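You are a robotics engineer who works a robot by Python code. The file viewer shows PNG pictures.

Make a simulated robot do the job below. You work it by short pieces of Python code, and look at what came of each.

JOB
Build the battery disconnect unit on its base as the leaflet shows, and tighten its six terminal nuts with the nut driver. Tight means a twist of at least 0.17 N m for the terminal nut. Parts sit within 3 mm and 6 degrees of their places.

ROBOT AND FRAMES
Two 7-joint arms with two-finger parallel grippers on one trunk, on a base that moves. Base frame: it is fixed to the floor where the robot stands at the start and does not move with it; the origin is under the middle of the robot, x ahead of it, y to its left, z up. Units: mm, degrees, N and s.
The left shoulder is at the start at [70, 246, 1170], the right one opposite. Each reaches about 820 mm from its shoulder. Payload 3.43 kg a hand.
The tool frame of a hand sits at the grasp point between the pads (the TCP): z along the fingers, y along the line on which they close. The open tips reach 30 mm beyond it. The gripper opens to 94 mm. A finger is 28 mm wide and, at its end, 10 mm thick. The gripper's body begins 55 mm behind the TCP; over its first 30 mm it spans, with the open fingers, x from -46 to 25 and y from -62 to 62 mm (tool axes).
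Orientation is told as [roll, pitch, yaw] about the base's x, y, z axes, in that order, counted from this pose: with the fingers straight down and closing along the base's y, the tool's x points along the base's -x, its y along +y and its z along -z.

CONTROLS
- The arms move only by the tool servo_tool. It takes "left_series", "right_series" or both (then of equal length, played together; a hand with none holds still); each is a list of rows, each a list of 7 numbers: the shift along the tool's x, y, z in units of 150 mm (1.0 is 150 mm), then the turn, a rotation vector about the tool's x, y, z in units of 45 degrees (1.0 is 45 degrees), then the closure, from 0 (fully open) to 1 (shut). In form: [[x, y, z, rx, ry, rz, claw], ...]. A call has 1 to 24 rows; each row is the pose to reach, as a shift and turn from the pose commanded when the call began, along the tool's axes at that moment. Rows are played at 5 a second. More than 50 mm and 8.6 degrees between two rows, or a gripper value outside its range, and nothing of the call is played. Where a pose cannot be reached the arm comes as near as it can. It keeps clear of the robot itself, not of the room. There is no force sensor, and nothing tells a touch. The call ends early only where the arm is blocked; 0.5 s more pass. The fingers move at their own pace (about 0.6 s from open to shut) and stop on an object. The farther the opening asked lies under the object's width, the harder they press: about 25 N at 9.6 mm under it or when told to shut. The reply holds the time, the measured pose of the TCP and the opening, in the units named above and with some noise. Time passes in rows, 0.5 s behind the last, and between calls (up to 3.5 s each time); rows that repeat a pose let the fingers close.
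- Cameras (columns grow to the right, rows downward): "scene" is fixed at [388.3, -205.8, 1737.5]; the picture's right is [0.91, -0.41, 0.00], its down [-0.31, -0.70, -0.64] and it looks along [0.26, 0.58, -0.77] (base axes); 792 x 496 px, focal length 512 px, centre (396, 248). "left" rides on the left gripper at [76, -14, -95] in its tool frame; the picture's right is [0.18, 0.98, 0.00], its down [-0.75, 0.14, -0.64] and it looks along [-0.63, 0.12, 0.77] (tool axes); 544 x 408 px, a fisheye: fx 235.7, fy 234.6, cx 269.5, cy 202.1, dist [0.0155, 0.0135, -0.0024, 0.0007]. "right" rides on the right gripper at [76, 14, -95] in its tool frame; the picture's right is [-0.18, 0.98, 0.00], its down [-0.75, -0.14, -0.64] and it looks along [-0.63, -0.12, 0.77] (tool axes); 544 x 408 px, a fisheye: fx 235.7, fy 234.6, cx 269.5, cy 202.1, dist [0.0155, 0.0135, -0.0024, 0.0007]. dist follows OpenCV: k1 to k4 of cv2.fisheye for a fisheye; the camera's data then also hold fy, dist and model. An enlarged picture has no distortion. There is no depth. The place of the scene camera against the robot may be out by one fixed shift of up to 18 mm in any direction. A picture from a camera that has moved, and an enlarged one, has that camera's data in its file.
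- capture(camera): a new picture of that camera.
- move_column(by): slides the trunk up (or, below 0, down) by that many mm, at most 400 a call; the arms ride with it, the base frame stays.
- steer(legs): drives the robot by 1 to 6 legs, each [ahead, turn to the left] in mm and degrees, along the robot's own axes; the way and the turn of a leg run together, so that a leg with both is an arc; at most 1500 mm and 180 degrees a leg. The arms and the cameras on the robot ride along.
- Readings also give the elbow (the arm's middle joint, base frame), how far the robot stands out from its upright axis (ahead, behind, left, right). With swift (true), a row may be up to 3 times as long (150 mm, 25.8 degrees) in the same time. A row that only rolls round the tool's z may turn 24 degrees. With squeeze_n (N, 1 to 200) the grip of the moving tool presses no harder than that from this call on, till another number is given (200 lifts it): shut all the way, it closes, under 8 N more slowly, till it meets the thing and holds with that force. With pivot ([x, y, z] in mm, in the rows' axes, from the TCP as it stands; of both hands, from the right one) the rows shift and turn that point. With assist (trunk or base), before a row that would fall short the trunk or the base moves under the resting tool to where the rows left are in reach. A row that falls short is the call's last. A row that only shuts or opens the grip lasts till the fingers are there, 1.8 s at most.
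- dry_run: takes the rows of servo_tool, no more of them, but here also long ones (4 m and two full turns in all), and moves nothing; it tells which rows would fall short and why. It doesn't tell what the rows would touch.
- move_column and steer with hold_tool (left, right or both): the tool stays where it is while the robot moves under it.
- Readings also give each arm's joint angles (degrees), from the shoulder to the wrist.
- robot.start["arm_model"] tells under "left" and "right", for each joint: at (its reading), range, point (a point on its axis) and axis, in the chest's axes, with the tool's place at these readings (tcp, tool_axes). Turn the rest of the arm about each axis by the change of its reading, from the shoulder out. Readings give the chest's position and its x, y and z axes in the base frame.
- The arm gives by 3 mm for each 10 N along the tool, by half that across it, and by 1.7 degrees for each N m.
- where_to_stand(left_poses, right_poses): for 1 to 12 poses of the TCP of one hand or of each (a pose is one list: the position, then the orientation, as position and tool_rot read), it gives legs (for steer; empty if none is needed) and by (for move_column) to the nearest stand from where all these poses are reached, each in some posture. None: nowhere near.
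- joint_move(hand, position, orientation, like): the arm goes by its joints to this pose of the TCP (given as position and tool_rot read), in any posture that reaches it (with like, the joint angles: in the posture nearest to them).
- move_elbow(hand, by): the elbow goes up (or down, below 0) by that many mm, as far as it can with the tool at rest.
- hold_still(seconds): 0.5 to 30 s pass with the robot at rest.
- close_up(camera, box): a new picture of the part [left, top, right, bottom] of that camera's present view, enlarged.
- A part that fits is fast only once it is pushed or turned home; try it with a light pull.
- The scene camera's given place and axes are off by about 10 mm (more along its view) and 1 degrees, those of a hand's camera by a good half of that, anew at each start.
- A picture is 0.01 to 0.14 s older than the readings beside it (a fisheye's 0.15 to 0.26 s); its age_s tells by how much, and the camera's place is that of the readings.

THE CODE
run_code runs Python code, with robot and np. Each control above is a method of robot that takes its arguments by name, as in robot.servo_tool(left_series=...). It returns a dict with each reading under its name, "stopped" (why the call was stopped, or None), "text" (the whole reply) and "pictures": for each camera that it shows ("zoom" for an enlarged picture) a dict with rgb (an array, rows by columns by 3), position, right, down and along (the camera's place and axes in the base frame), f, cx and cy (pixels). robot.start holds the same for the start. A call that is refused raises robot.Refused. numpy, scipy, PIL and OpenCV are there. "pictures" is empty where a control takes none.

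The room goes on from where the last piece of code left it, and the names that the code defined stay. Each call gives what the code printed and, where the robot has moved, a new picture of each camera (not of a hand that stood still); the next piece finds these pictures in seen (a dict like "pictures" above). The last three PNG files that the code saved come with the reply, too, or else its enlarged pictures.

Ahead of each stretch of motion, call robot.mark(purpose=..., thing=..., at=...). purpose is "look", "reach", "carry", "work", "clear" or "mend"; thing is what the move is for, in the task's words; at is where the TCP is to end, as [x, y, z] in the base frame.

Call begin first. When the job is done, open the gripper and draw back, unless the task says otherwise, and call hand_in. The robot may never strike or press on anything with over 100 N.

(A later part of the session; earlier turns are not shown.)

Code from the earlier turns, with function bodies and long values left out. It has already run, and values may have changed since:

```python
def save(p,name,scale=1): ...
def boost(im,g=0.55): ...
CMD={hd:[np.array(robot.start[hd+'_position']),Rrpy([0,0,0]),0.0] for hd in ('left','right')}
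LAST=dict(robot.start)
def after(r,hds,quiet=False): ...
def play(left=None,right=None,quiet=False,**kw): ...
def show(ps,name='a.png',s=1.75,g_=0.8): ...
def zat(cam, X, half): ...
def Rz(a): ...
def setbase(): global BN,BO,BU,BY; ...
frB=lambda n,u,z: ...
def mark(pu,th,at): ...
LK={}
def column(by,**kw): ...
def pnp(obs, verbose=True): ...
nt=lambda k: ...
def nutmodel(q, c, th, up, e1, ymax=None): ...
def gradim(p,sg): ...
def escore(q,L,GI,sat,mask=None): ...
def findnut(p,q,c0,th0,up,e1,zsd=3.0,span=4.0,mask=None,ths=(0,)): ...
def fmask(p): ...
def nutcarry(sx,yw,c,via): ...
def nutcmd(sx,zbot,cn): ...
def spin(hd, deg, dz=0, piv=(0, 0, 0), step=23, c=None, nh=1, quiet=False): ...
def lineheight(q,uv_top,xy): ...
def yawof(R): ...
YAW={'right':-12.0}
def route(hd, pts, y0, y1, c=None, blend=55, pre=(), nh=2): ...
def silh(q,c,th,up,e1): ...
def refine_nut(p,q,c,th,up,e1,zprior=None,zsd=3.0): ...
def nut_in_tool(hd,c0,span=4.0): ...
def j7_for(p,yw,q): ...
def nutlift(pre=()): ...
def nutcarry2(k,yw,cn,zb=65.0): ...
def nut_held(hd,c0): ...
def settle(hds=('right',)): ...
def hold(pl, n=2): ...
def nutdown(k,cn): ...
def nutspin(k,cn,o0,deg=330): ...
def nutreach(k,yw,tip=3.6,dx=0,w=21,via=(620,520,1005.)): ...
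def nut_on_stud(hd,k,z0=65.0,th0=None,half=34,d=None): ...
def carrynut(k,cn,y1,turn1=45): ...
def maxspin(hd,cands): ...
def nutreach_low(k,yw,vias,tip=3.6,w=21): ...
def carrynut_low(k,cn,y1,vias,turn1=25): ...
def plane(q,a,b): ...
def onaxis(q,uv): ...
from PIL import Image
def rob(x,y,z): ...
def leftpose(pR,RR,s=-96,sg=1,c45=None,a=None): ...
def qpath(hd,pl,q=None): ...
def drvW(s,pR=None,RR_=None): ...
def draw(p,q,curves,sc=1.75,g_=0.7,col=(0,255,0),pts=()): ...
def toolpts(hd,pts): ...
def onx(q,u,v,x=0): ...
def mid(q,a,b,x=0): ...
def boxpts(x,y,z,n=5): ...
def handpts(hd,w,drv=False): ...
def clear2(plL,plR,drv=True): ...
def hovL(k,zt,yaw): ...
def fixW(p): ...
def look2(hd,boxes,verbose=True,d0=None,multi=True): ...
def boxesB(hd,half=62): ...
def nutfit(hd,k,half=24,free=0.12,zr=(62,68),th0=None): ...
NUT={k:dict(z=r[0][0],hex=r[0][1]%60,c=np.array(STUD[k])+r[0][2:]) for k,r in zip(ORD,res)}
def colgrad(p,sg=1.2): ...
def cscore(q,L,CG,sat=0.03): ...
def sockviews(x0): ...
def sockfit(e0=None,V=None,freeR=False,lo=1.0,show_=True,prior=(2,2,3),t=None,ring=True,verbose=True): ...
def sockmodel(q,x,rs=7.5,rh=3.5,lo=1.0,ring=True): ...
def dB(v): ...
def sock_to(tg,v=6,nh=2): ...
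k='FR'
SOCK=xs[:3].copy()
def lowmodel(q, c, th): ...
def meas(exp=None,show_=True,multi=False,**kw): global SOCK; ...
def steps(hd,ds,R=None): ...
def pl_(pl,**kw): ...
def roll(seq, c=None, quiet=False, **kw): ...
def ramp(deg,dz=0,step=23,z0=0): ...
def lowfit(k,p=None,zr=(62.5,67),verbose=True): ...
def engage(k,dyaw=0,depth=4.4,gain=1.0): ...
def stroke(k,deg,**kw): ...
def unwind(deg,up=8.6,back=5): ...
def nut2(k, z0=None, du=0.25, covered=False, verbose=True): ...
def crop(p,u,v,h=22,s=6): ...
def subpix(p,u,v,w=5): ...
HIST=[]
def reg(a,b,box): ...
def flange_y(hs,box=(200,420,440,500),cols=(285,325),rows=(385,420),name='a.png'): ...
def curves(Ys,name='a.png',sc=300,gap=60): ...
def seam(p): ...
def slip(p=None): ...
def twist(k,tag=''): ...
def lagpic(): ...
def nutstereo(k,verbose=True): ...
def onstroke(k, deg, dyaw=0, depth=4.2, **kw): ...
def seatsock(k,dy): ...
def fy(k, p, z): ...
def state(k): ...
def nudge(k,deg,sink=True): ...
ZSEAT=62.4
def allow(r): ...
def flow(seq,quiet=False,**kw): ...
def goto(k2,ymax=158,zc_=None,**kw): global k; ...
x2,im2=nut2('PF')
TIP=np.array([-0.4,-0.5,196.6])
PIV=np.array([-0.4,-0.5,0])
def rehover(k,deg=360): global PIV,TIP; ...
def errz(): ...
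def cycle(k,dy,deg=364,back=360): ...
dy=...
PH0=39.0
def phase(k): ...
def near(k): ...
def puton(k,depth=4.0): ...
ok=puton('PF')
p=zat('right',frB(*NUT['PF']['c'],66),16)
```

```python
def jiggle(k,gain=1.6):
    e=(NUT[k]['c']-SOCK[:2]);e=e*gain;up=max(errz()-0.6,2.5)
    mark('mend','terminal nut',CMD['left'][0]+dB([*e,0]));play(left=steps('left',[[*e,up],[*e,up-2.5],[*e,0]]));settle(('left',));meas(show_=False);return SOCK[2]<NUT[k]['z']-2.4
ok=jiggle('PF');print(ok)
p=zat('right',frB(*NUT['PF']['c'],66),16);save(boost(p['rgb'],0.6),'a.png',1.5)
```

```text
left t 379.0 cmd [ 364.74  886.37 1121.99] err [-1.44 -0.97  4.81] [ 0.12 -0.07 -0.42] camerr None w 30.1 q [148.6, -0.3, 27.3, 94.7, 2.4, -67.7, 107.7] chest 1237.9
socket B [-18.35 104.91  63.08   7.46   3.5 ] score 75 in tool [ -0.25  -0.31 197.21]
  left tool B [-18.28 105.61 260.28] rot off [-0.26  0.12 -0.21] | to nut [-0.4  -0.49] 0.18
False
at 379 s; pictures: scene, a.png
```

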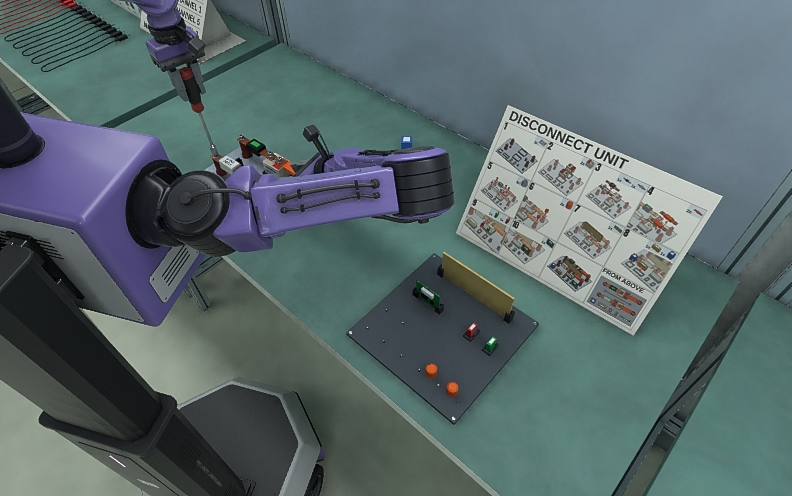

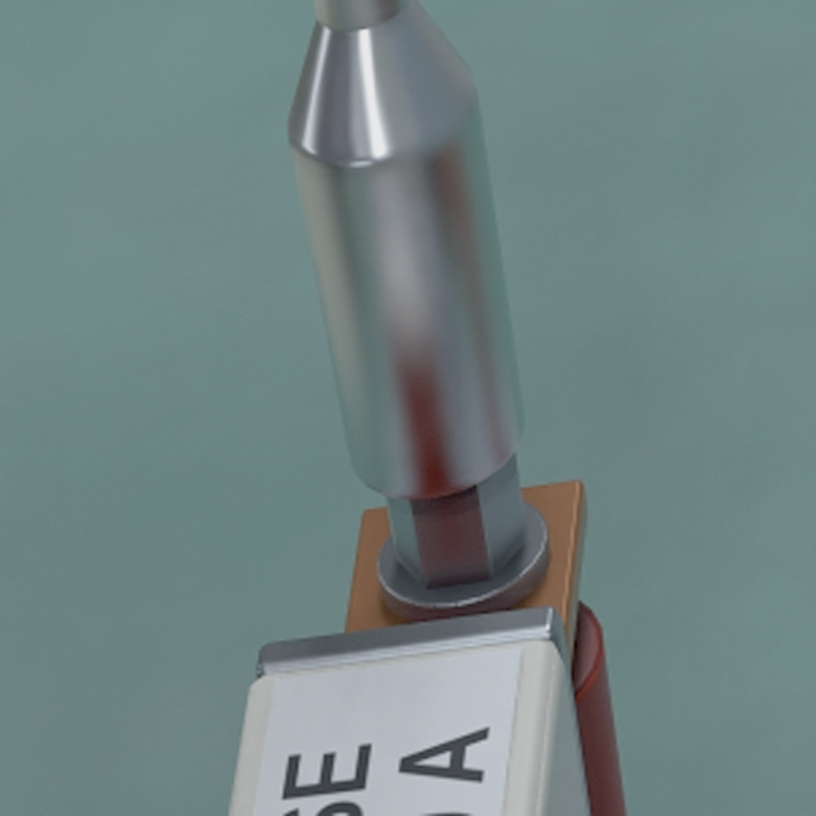

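```python
mark('work','terminal nut',CMD['left'][0])
state('PF');s,l,z=nudge('PF',70)
show([h['p'] for h in HIST[-2:]],'a.png',s=1.5,g_=0.6)
```

```text
PF turn 1083 yaw 107 lag [ 0.03 -0.1  -0.42] w 30.1 slip (np.float64(5.5), np.float64(0.037), array([ 0.07, -0.63, -0.74])) J7 107.6 
   rim z 63.044 errz 4.8
PF turn 1153 yaw 37 lag [ 0.24 -0.32  0.18] w 30.1 slip (np.float64(5.5), np.float64(0.036), array([ 0.11, -0.69, -0.74])) J7 54.9 
   rim z 62.889 errz 0.7
at 382 s; pictures: scene, left, a.png
```

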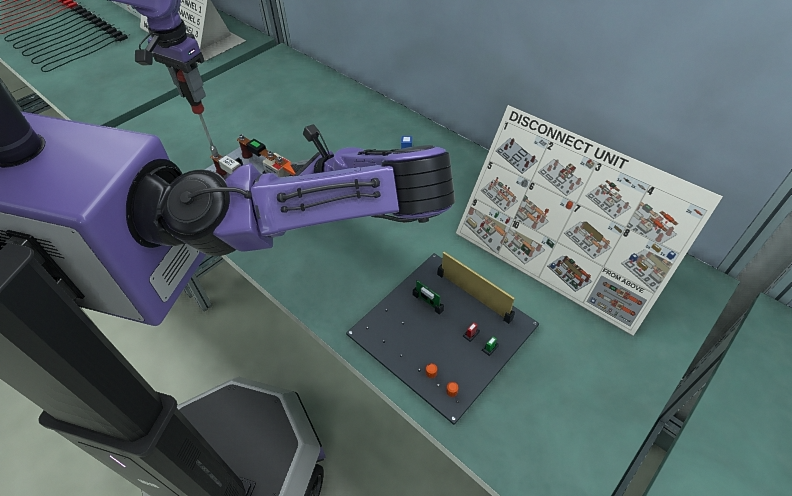

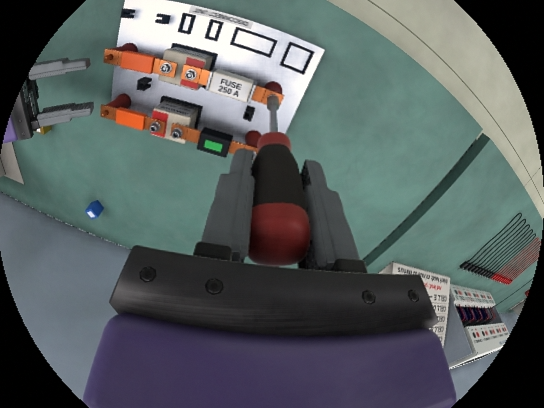

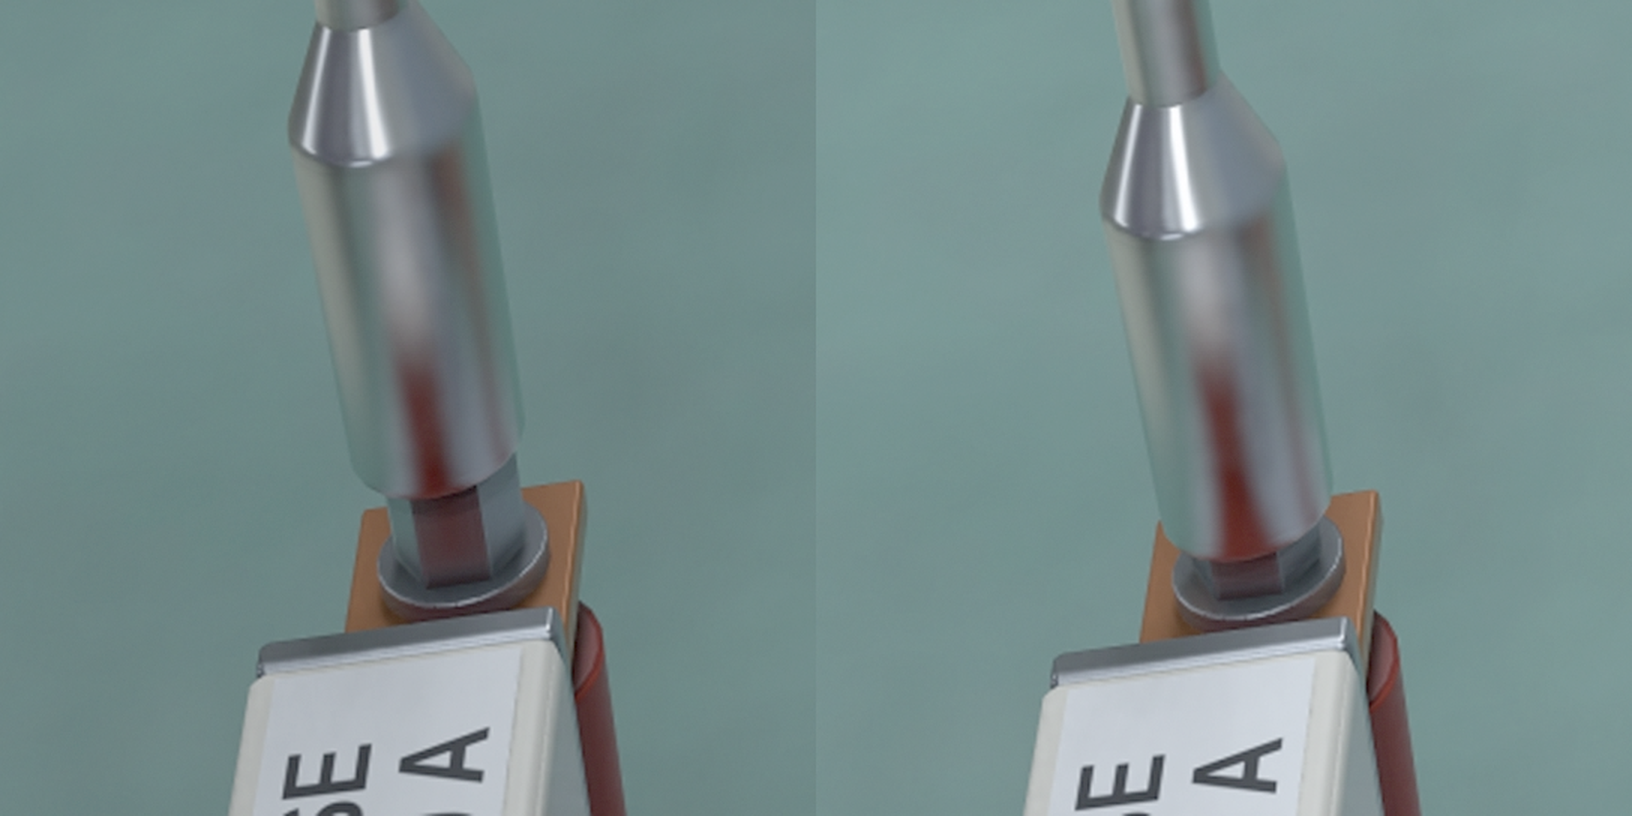

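```python
def finish(k,n0,first=40):
    # n0: index in HIST of the first state on the free-running line
    for i in range(9):
        H=[h for h in HIST[n0:] if 'z' in h];h=H[-1];lag=h['er'][2]
        line=[g_['z']+g_['turn']/360 for g_ in H];ref=np.mean([v for v in line if v<min(line)+0.035]);past=(line[-1]-ref)*360
        print('   past the seat about',round(past),'lag',round(lag,2))
        if errz()<2.2 and (lag>0.42 or past>62):
            settle(('left',));lp=lagpic();print('   at rest',lp)
            if lp[2]>0.48 and past>25: NUT[k].update(done=True,seat=h['turn']-past,lag=lp[2],past=past);meas(show_=False);return True
            if past>95: return False
            step=9
        elif abs(h['slip']-H[0]['slip'])>3: return False
        else: step=first if past<18 else float(np.clip(52-past,9,34))
        tx=robot.dry_run(left_series=[[0,0,0,0,0,step/45,1]])['text'];assert 'every row' in tx,tx
        nudge(k,round(step),past<18)
    return False
HIST[-2]['turn']+=7
ok=finish('PF',len(HIST)-2);print(ok,NUT['PF'])
show([h['p'] for h in HIST[-3:]],'a.png',s=1.15,g_=0.6)
```

```text
past the seat about 4 lag 0.18
PF turn 1193 yaw -3 lag [ 0.08 -0.3   0.58] w 30.3 slip (np.float64(5.5), np.float64(0.035), array([ 0.07, -0.6 , -0.72])) J7 23.9 
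   rim z 62.854 errz 0.7
   past the seat about 31 lag 0.58
   at rest [-0.09 -0.32  0.46]
PF turn 1202 yaw -12 lag [-0.06 -0.29  0.68] w 30.3 slip (np.float64(5.5), np.float64(0.029), array([-0.01, -0.5 , -0.72])) J7 16.3 
   rim z 62.863 errz 0.3
   past the seat about 43 lag 0.68
   at rest [-0.07 -0.2   0.66]
socket B [-17.94 105.4   58.58   7.46   3.5 ] score 73 in tool [ -0.28  -0.82 196.56]
  left tool B [-18.35 106.45 255.14] rot off [-0.07 -0.2   0.66] | to nut [0.01 0.  ] -4.01
True {'z': np.float64(62.59444444444444), 'hex': 4.5, 'c': array([-17.95, 105.4 ]), 'turn': 1202, 'done': True, 'seat': np.float64(1158.7082044432273), 'lag': np.float64(0.66), 'past': np.float64(43.291795556772854)}
at 385 s; pictures: scene, left, a.png
```

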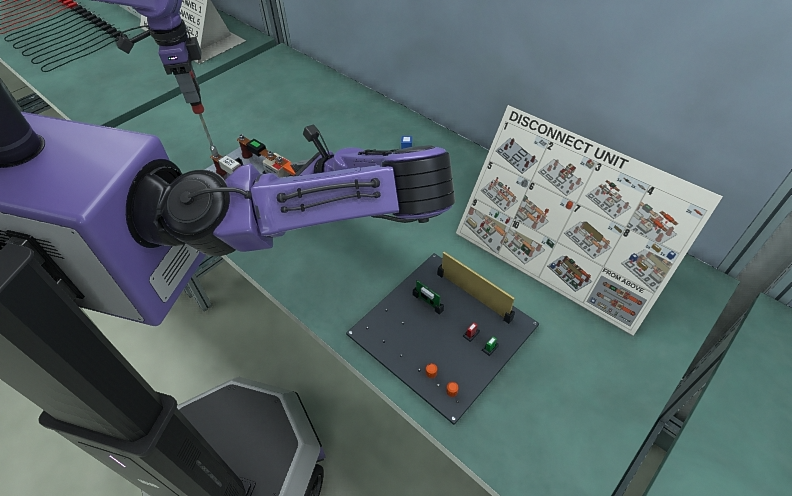

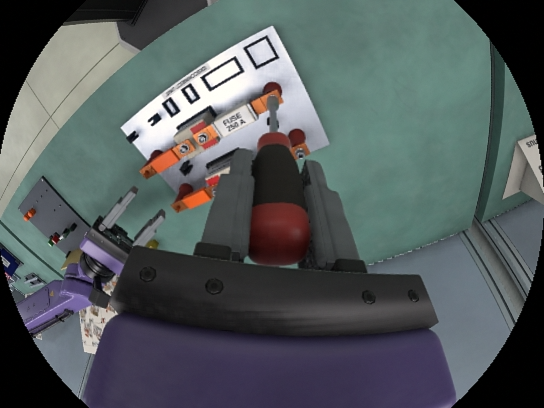

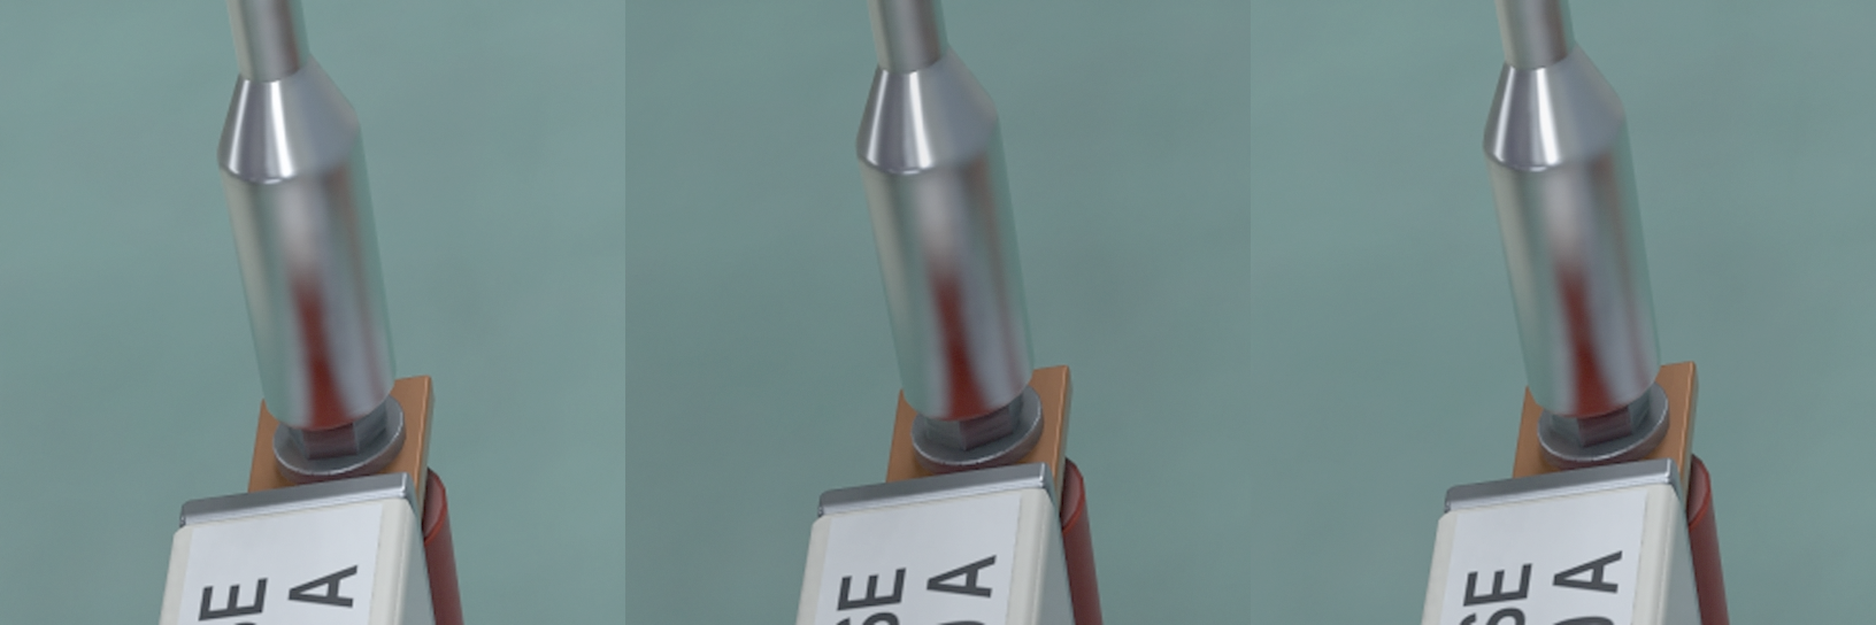

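```python
TIP=np.array([-0.28,-0.6,196.7]);PIV=TIP*[1,1,0];NUT['PR']['c']=np.array([66.3,105.45])
r=goto('PR',170);meas(show_=False);x,im=nut2('PR');dy=phase('PR');print(dy)
for i in range(3):
    dy=cycle('PR',dy,304,300)
    if dy is None: break
print(dy,YAW['left'],NUT['PR'])
show([h['p'] for h in HIST[-3:]],'a.png',s=1.15,g_=0.6)
```

```text
to PR yaw 163.4 slip 5.5 rows 12
left t 387.6 cmd [ 440.54  923.61 1132.98] err [-1.14 -0.41  0.92] [ 0.1  -0.03 -0.09] camerr None w 30.0 q [137.9, -15.2, 15.8, 68.2, 22.9, -79.6, 157.7] chest 1238.8
[[360.0, -10.0]]
socket B [ 67.59 105.61  70.33   7.46   3.5 ] score 81 in tool [ -0.15  -0.63 196.51]
  left tool B [ 66.93 105.46 266.85] rot off [-0.12 -0.1   0.05] | to nut [1.29 0.16] 4.46
PR place [ 66.53 105.15] (was [ 66.3  105.45] ) hex 0.9 nut-yaw 44.2 score 55
2.842170943040401e-14
left t 389.1 cmd [ 439.46  922.89 1124.52] err [-0.16 -0.79  1.68] [ 0.1  -0.03 -0.09] camerr None w 30.0 q [137.5, -15.4, 15.6, 69.1, 22.5, -78.0, 157.1] chest 1238.8
  zs [68.1 65.5 62.9 61.9]
PR turn 301 yaw -141 lag [ 0.04 -0.36  0.11] w 30.0 slip (np.float64(5.5), np.float64(0.039), array([ 0.03, -0.47, -0.72])) J7 -102.9 errz on 1.7 end -0.6
left t 396.8 cmd [ 439.47  922.89 1131.87] err [-0.27 -1.59  0.13] [ 0.22  0.04 -0.09] camerr None w 30.0 q [138.0, -15.3, 15.9, 68.7, 22.6, -79.2, 158.6] chest 1237.7
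socket B [ 66.07 106.01  68.28   7.46   3.5 ] score 80 in tool [ -0.24  -0.81 196.59]
  left tool B [ 65.48 105.23 264.87] rot off [ 0.01 -0.06 -0.07] | to nut [-0.23  0.56] 3.24
PR place [ 66.54 105.09] (was [ 66.3  105.45] ) hex 0.9 nut-yaw 43.2 score 54
  hex against count 0.7 slip 5.5 left to seat 950
left t 398.3 cmd [ 439.93  922.49 1124.63] err [-1.73 -0.59  4.77] [ 0.29 -0.41 -0.08] camerr None w 30.0 q [137.7, -15.1, 16.1, 69.0, 22.0, -78.2, 156.8] chest 1237.5
  zs [67.2 64.6 62.  61. ]
PR turn 602 yaw -141 lag [ 0.42 -0.05  0.12] w 30.0 slip (np.float64(5.5), np.float64(0.037), array([ 0.05, -0.56, -0.78])) J7 -103.6 errz on 4.8 end 4.7
left t 405.9 cmd [ 439.95  922.49 1131.99] err [-1.05 -1.19  0.71] [ 0.37 -0.52 -0.08] camerr None w 30.0 q [138.5, -15.5, 15.7, 69.2, 23.0, -78.5, 157.6] chest 1237.1
socket B [ 67.76 104.68  69.08   7.46   3.5 ] score 81 in tool [  0.29  -0.64 196.67]
  left tool B [ 65.56 104.22 265.74] rot off [ 0.05 -0.45 -0.03] | to nut [ 1.46 -0.77] 4.88
PR place [ 66.56 105.18] (was [ 66.3  105.45] ) hex 9.8 nut-yaw 52.6 score 53
  hex against count 10.1 slip 5.5 left to seat 649
left t 407.3 cmd [ 438.29  922.52 1123.13] err [ 0.51 -0.82  5.37] [ 0.25 -0.26  0.05] camerr None w 30.0 q [138.1, -16.0, 14.7, 69.3, 24.0, -78.2, 160.9] chest 1238.5
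  zs [66.4 63.8 61.2 60.2]
PR turn 903 yaw -136 lag [ 0.34 -0.64  0.14] w 30.0 slip (np.float64(5.5), np.float64(0.035), array([ 0.04, -0.49, -0.79])) J7 -99.2 errz on 5.4 end 4.5
left t 414.9 cmd [ 438.3   922.51 1130.48] err [-0.3   0.39  1.02] [ 0.27 -0.16 -0.15] camerr None w 30.0 q [138.5, -16.4, 14.3, 69.2, 24.8, -78.7, 161.6] chest 1237.2
socket B [ 65.59 105.52  67.08   7.46   3.5 ] score 81 in tool [  0.3   -0.55 196.97]
  left tool B [ 64.51 105.36 264.05] rot off [-0.03 -0.15 -0.04] | to nut [-0.71  0.07] 3.7
PR place [ 66.29 104.95] (was [ 66.3  105.45] ) hex 13.2 nut-yaw 50.9 score 54
  hex against count 8.4 slip 5.5 left to seat 354
3.0551328717166655 168.8540218887975 {'z': np.float64(63.397443339454554), 'hex': np.float64(9.79287894326998), 'c': array([ 66.3 , 105.45]), 'turn': 903}
at 415 s; pictures: scene, left, b.png, a.png
```

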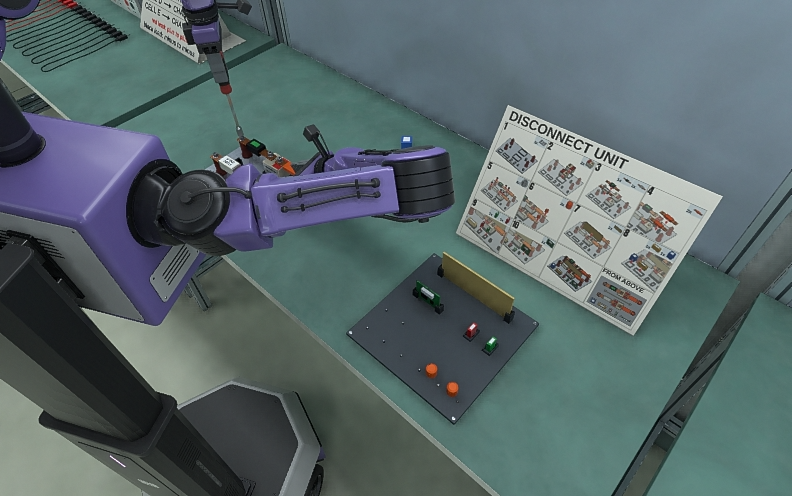

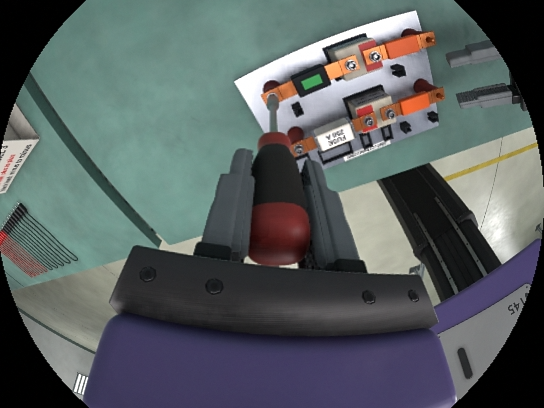

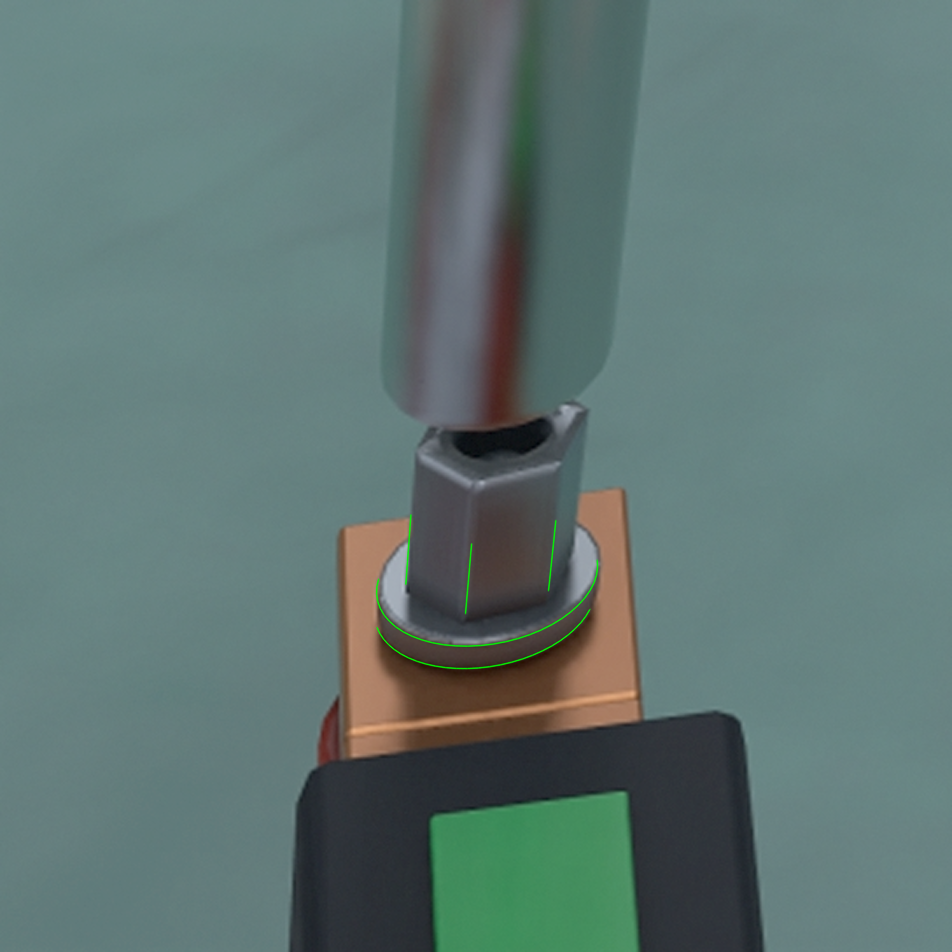

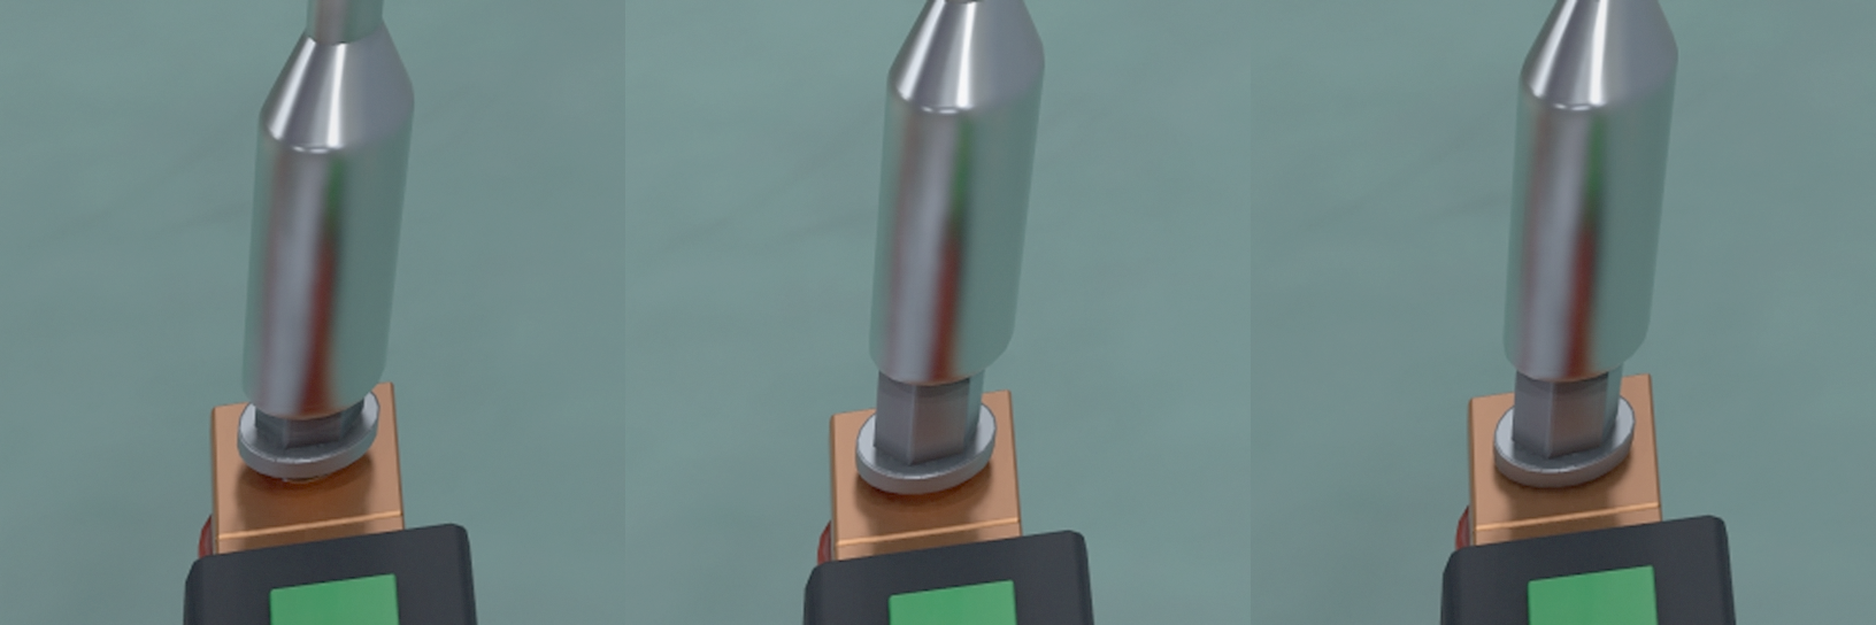

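```python
NUT['PR']['hex']=12.8;NUT['PR']['turn']=886;dy=phase('PR');print(dy)
def last(k,dy,deg):
    engage(k,dy,depth=4.0);print('   errz on',errz())
    mark('work','terminal nut',CMD['left'][0]+[0,0,-0.7]);NUT[k]['turn']-=3
    nudge(k,deg);n0=len(HIST)-1;return finish(k,n0)
ok=last('PR',dy,180);print(ok,NUT['PR'])
show([h['p'] for h in HIST[-3:]],'a.png',s=1.15,g_=0.6)
```

```text
6.062253928446694
left t 416.8 cmd [ 438.96  922.77 1122.8 ] err [-0.06 -0.37  0.8 ] [ 0.28 -0.23 -0.22] camerr None w 30.0 q [137.6, -15.4, 15.8, 69.4, 22.0, -77.6, 168.5] chest 1237.0
  zs [65.6 63.  60.4 59.4]
   errz on 0.8
PR turn 1063 yaw -5 lag [-0.03 -0.3   0.18] w 30.0 slip (np.float64(5.5), np.float64(0.023), array([ 0.04, -0.43, -0.83])) J7 16.8 
   rim z 62.934 errz 1.1
   past the seat about 0 lag 0.18
PR turn 1103 yaw -45 lag [ 0.07 -0.35  0.28] w 30.0 slip (np.float64(5.5), np.float64(0.029), array([ 0.07, -0.46, -0.82])) J7 -17.6 
   rim z 62.867 errz -0.7
   past the seat about 16 lag 0.28
PR turn 1143 yaw -85 lag [ 0.01 -0.1   0.68] w 30.2 slip (np.float64(5.5), np.float64(0.031), array([-0.02, -0.35, -0.82])) J7 -52.2 
   rim z 62.754 errz -0.6
   past the seat about 15 lag 0.68
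   at rest [ 0.29 -0.12  0.39]
PR turn 1152 yaw -94 lag [-0.11 -0.09  0.28] w 30.2 slip (np.float64(5.5), np.float64(0.027), array([-0.05, -0.33, -0.82])) J7 -60.8 
   rim z 62.79 errz 0.5
   past the seat about 37 lag 0.28
PR turn 1167 yaw -109 lag [ 0.06 -0.13  0.38] w 30.3 slip (np.float64(6.0), np.float64(0.032), array([-0.02, -0.42, -0.86])) J7 -73.8 
   rim z 62.824 errz -0.2
   past the seat about 64 lag 0.38
   at rest [ 0.   -0.14  0.39]
PR turn 1176 yaw -118 lag [-0.05 -0.09  0.68] w 30.3 slip (np.float64(6.5), np.float64(0.03), array([ 0.03, -0.51, -0.89])) J7 -81.7 
   rim z 62.846 errz -0.2
   past the seat about 81 lag 0.68
   at rest [-0.24 -0.08  0.72]
socket B [ 66.52 105.42  58.21   7.46   3.5 ] score 80 in tool [  0.21  -0.1  196.93]
  left tool B [ 66.14 106.   255.13] rot off [-0.23 -0.08  0.72] | to nut [ 0.22 -0.03] -4.44
True {'z': np.float64(62.65022111723233), 'hex': 12.8, 'c': array([ 66.3 , 105.45]), 'turn': 1176, 'done': True, 'seat': np.float64(1094.727463364802), 'lag': np.float64(0.72), 'past': np.float64(81.2725366351981)}
at 426 s; pictures: scene, left, a.png
```

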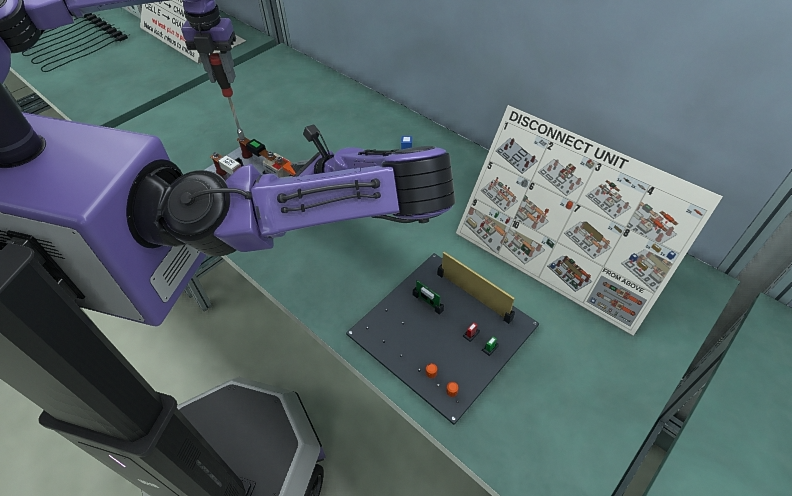

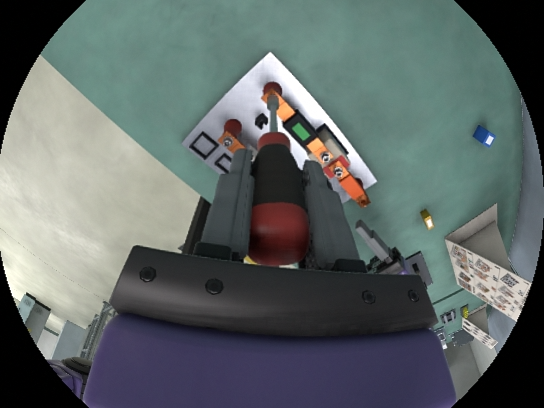

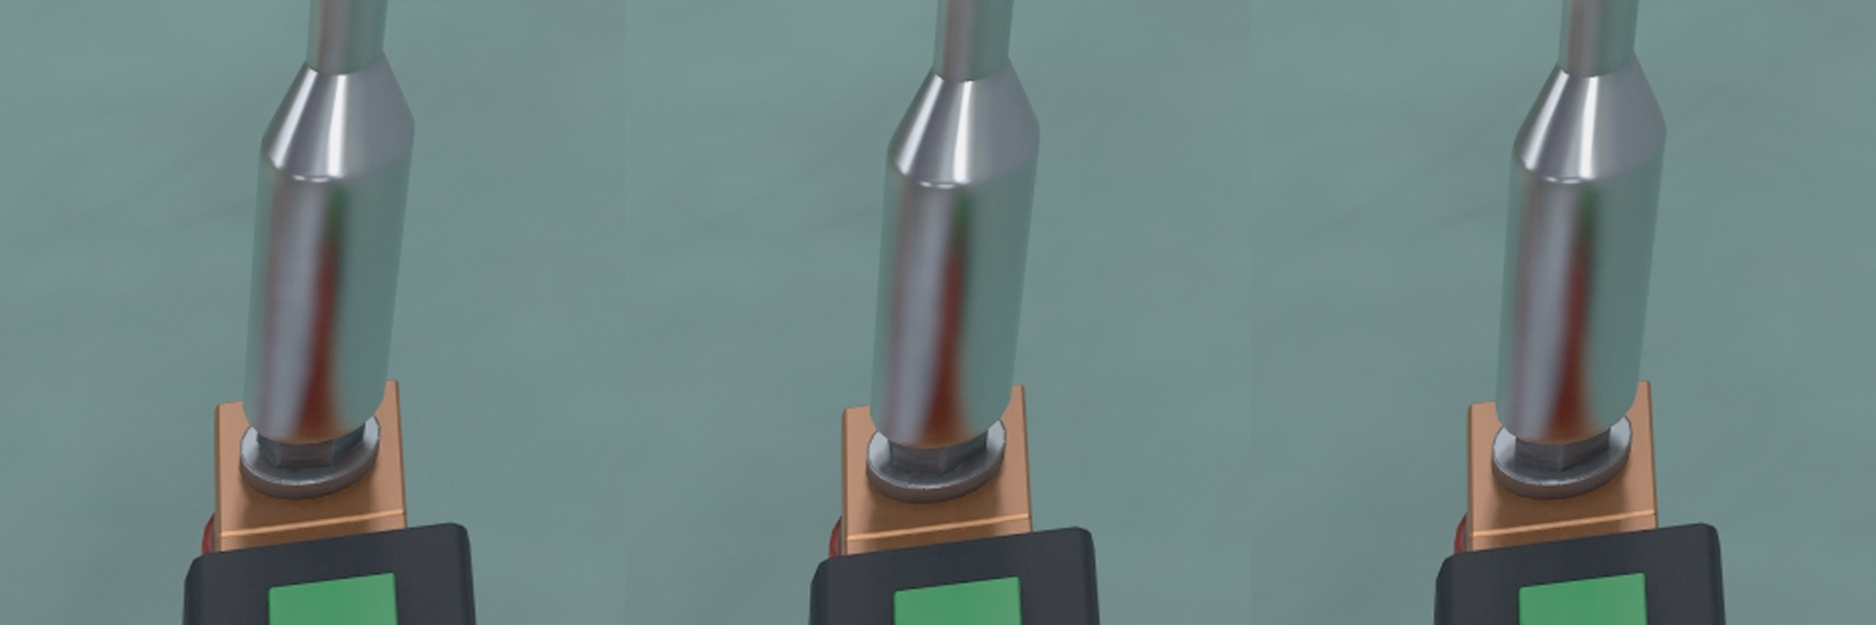

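```python
TIP=np.array([0.2,-0.3,196.8]);PIV=TIP*[1,1,0]
r=goto('RL',155,76);meas(show_=False);x,im=nut2('RL');dy=phase('RL');print(dy,NUT['RL'])
def cycle(k,dy,deg=364,back=360):
    assert abs(dy)<12,dy
    if abs(dy)>8.4: dy=8.4*np.sign(dy)
    engage(k,dy,depth=4.0);e0=errz()
    tx=robot.dry_run(left_series=[[0,0,0,0,0,deg/45*a,1] for a in np.linspace(0,1,17)[1:]])['text'];assert 'every row' in tx,tx
    mark('work','terminal nut',CMD['left'][0]+[0,0,-deg/360]);r=roll(ramp(deg,-deg/360),quiet=True)
    t=deg-(4 if errz()<2.2 else 11);NUT[k]['z']-=t/360;NUT[k]['turn']+=t;NUT[k]['hex']=(NUT[k]['hex']-t)%60
    s,l=twist(k,f'errz on {e0} end {errz()}')
    if back is None: return None
    return rehover(k,back)
for i in range(3):
    dy=cycle('RL',dy,305,300)
print(dy,YAW['left'],NUT['RL'])
show([h['p'] for h in HIST[-3:]],'a.png',s=1.15,g_=0.6)
```

```text
to RL yaw 124.5 slip 6.5 rows 15
left t 429.7 cmd [ 488.15  826.24 1133.18] err [-0.75 -0.04  0.22] [ 0.06 -0.44 -0.09] camerr None w 30.2 q [135.1, -15.8, 34.7, 65.9, 8.2, -81.6, 138.6] chest 1237.2
[[360.0, 0.0]]
socket B [67.84 -4.64 69.85  7.46  3.5 ] score 83 in tool [  0.56  -0.33 196.72]
  left tool B [ 66.66  -3.32 266.56] rot off [-0.24 -0.23  0.07] | to nut [ 0.87 -1.53] 4.52
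RL place [66.63 -3.  ] (was [66.97 -3.11] ) hex 23.1 nut-yaw 45.2 score 53
1.4210854715202004e-14 {'z': np.float64(65.33445200849195), 'hex': np.float64(23.377402209580904), 'c': array([66.97, -3.11]), 'turn': 0}
left t 431.1 cmd [ 486.69  827.21 1124.66] err [-0.79 -0.41  1.24] [ 0.06 -0.44 -0.09] camerr None w 30.2 q [134.9, -15.7, 34.4, 66.9, 7.7, -80.1, 138.0] chest 1237.2
  zs [67.5 64.9 62.3 61.3]
RL turn 301 yaw -181 lag [-0.1  -0.3   0.21] w 30.2 slip (np.float64(6.0), np.float64(0.031), array([-0.07, -0.32, -0.89])) J7 -124.9 errz on 1.2 end 0.2
left t 438.8 cmd [ 486.69  827.21 1132.01] err [-0.29 -1.01  1.49] [ 0.06 -0.08 -0.39] camerr None w 30.2 q [133.9, -14.4, 36.8, 65.8, 5.4, -82.5, 140.2] chest 1239.1
socket B [66.09 -2.21 69.26  7.46  3.5 ] score 76 in tool [ -0.09  -0.48 196.76]
  left tool B [ 65.76  -1.83 266.02] rot off [-0.16  0.04 -0.17] | to nut [-0.88  0.9 ] 4.76
RL place [66.78 -2.91] (was [66.97 -3.11] ) hex 20.1 nut-yaw 42.2 score 54
  hex against count -2.3 slip 6.0 left to seat 755
left t 440.5 cmd [ 487.75  826.85 1123.25] err [ 0.05 -0.85  0.45] [-0.08 -0.05  0.09] camerr None w 30.2 q [133.0, -14.5, 36.6, 66.2, 4.5, -81.1, 138.3] chest 1239.1
  zs [66.7 64.1 61.5 60.5]
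RL turn 602 yaw -182 lag [-0.   -0.1   0.29] w 30.0 slip (np.float64(6.0), np.float64(0.024), array([-0.09, -0.21, -0.91])) J7 -125.7 errz on 0.5 end -0.1
left t 448.2 cmd [ 487.75  826.85 1130.6 ] err [-1.45 -0.85  0.5 ] [-0.03 -0.14 -0.11] camerr None w 30.0 q [134.1, -14.9, 36.2, 65.8, 6.2, -82.1, 138.0] chest 1237.2
socket B [66.49 -3.19 67.13  7.46  3.5 ] score 80 in tool [ -0.08  -0.78 196.73]
  left tool B [ 65.93  -2.16 263.86] rot off [-0.35  0.06 -0.04] | to nut [-0.38 -0.18] 3.48
RL place [66.56 -2.82] (was [66.87 -3.01] ) hex 21.8 nut-yaw 45.8 score 54
  hex against count 1.8 slip 6.0 left to seat 453
left t 449.9 cmd [ 487.82  827.2  1123.13] err [-0.62  0.4   1.07] [-0.03 -0.14 -0.3 ] camerr None w 30.0 q [133.5, -15.0, 35.8, 66.2, 5.7, -81.0, 137.5] chest 1237.2
  zs [65.9 63.3 60.7 59.7]
RL turn 903 yaw -182 lag [-0.22 -0.39  0.  ] w 30.0 slip (np.float64(6.0), np.float64(0.019), array([-0.08, -0.07, -0.87])) J7 -126.3 errz on 1.1 end 0.3
left t 457.5 cmd [ 487.82  827.2  1130.48] err [-0.42  0.2   1.32] [ 0.14 -0.03 -0.2 ] camerr None w 30.0 q [134.3, -15.5, 35.4, 65.6, 7.1, -82.1, 137.5] chest 1236.8
socket B [67.39 -1.76 66.28  7.46  3.5 ] score 80 in tool [ -0.8   -1.27 196.67]
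  left tool B [ 66.52  -2.24 262.95] rot off [-0.13  0.09 -0.17] | to nut [0.67 1.15] 3.46
RL place [66.82 -2.82] (was [66.72 -2.91] ) hex 18.5 nut-yaw 42.4 score 55
  hex against count -1.6 slip 6.0 left to seat 153
-1.9481349358898683 122.69912349720028 {'z': np.float64(62.82266675997664), 'hex': np.float64(19.134712744066256), 'c': array([66.77, -2.87]), 'turn': 903}
at 458 s; pictures: scene, left, b.png, a.png
```

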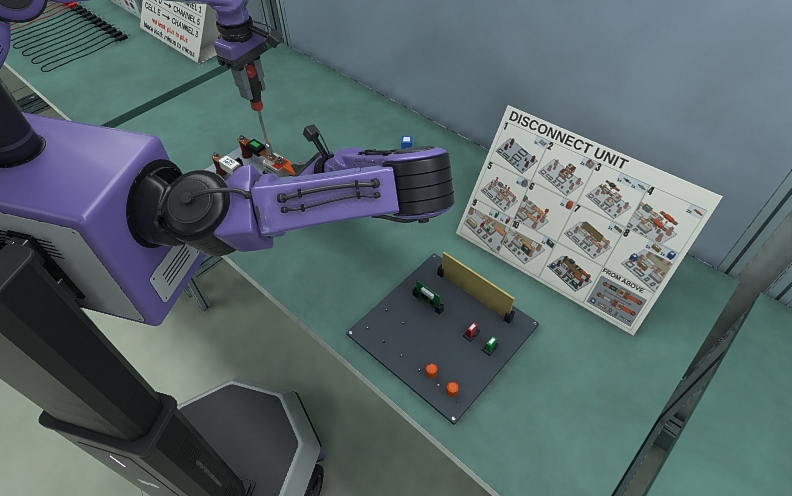

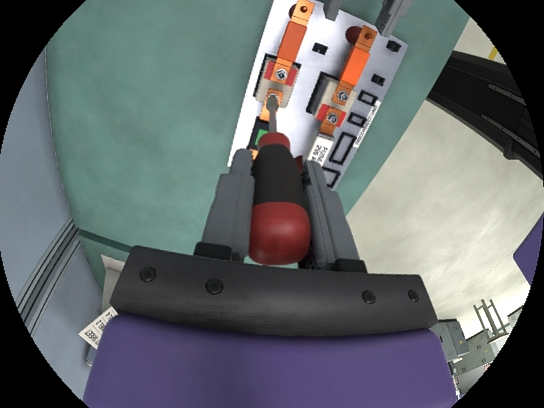

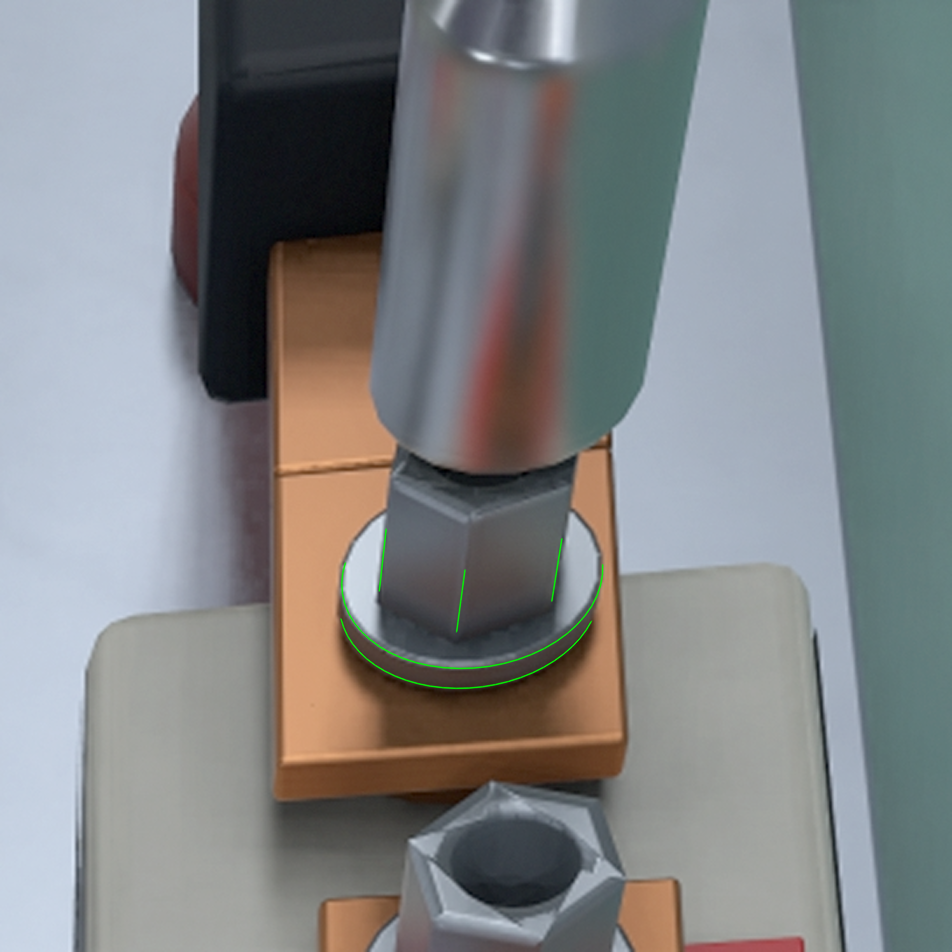

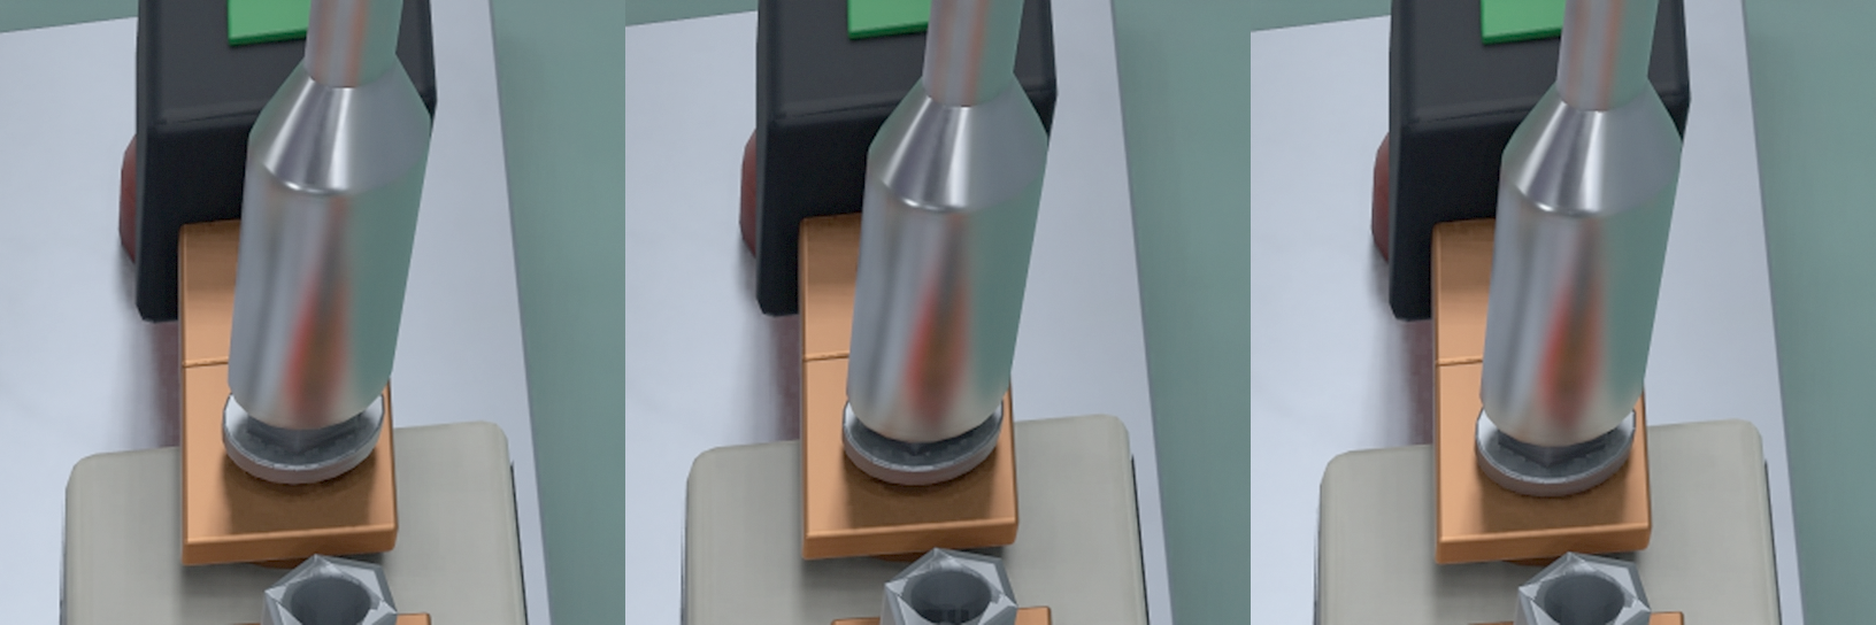

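```python
ok=last('RL',dy,160);print(ok,NUT['RL'])
show([h['p'] for h in HIST[-3:]],'a.png',s=1.15,g_=0.6)
```

```text
left t 459.3 cmd [ 487.77  825.93 1123.02] err [-1.57 -0.43  0.08] [0.   0.   0.15] camerr None w 30.0 q [133.7, -15.5, 35.4, 66.0, 6.4, -81.1, 135.8] chest 1236.8
  zs [65.  62.4 59.8 58.8]
   errz on 0.1
RL turn 1060 yaw -39 lag [-0.19 -0.23 -0.15] w 30.0 slip (np.float64(6.0), np.float64(0.024), array([-0.01, -0.11, -0.91])) J7 -0.4 
   rim z 62.602 errz 0.9
   past the seat about 0 lag -0.15
RL turn 1100 yaw -79 lag [-0.18 -0.14  0.05] w 30.0 slip (np.float64(6.0), np.float64(0.027), array([-0.05, -0.05, -0.91])) J7 -35.3 
   rim z 62.467 errz 0.1
   past the seat about -4 lag 0.05
RL turn 1140 yaw -119 lag [ 0.09 -0.05  0.25] w 30.0 slip (np.float64(6.0), np.float64(0.026), array([-0.07, -0.03, -0.89])) J7 -70.4 
   rim z 62.443 errz 0.0
   past the seat about 27 lag 0.25
RL turn 1165 yaw -144 lag [0.   0.   0.55] w 30.3 slip (np.float64(6.0), np.float64(0.03), array([-0.09,  0.01, -0.9 ])) J7 -92.1 
   rim z 62.461 errz 0.0
   past the seat about 58 lag 0.55
   at rest [-0.1  -0.06  0.62]
socket B [66.75 -3.23 59.21  7.46  3.5 ] score 83 in tool [ -0.96  -0.99 196.8 ]
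  left tool B [ 67.67  -3.71 256.02] rot off [-0.09 -0.06  0.62] | to nut [-0.01 -0.36] -2.95
True {'z': np.float64(62.15600009330997), 'hex': np.float64(19.134712744066256), 'c': array([66.77, -2.87]), 'turn': 1165, 'done': True, 'seat': np.float64(1106.5173581682245), 'lag': np.float64(0.62), 'past': np.float64(58.48264183177548)}
at 465 s; pictures: scene, left, a.png
```

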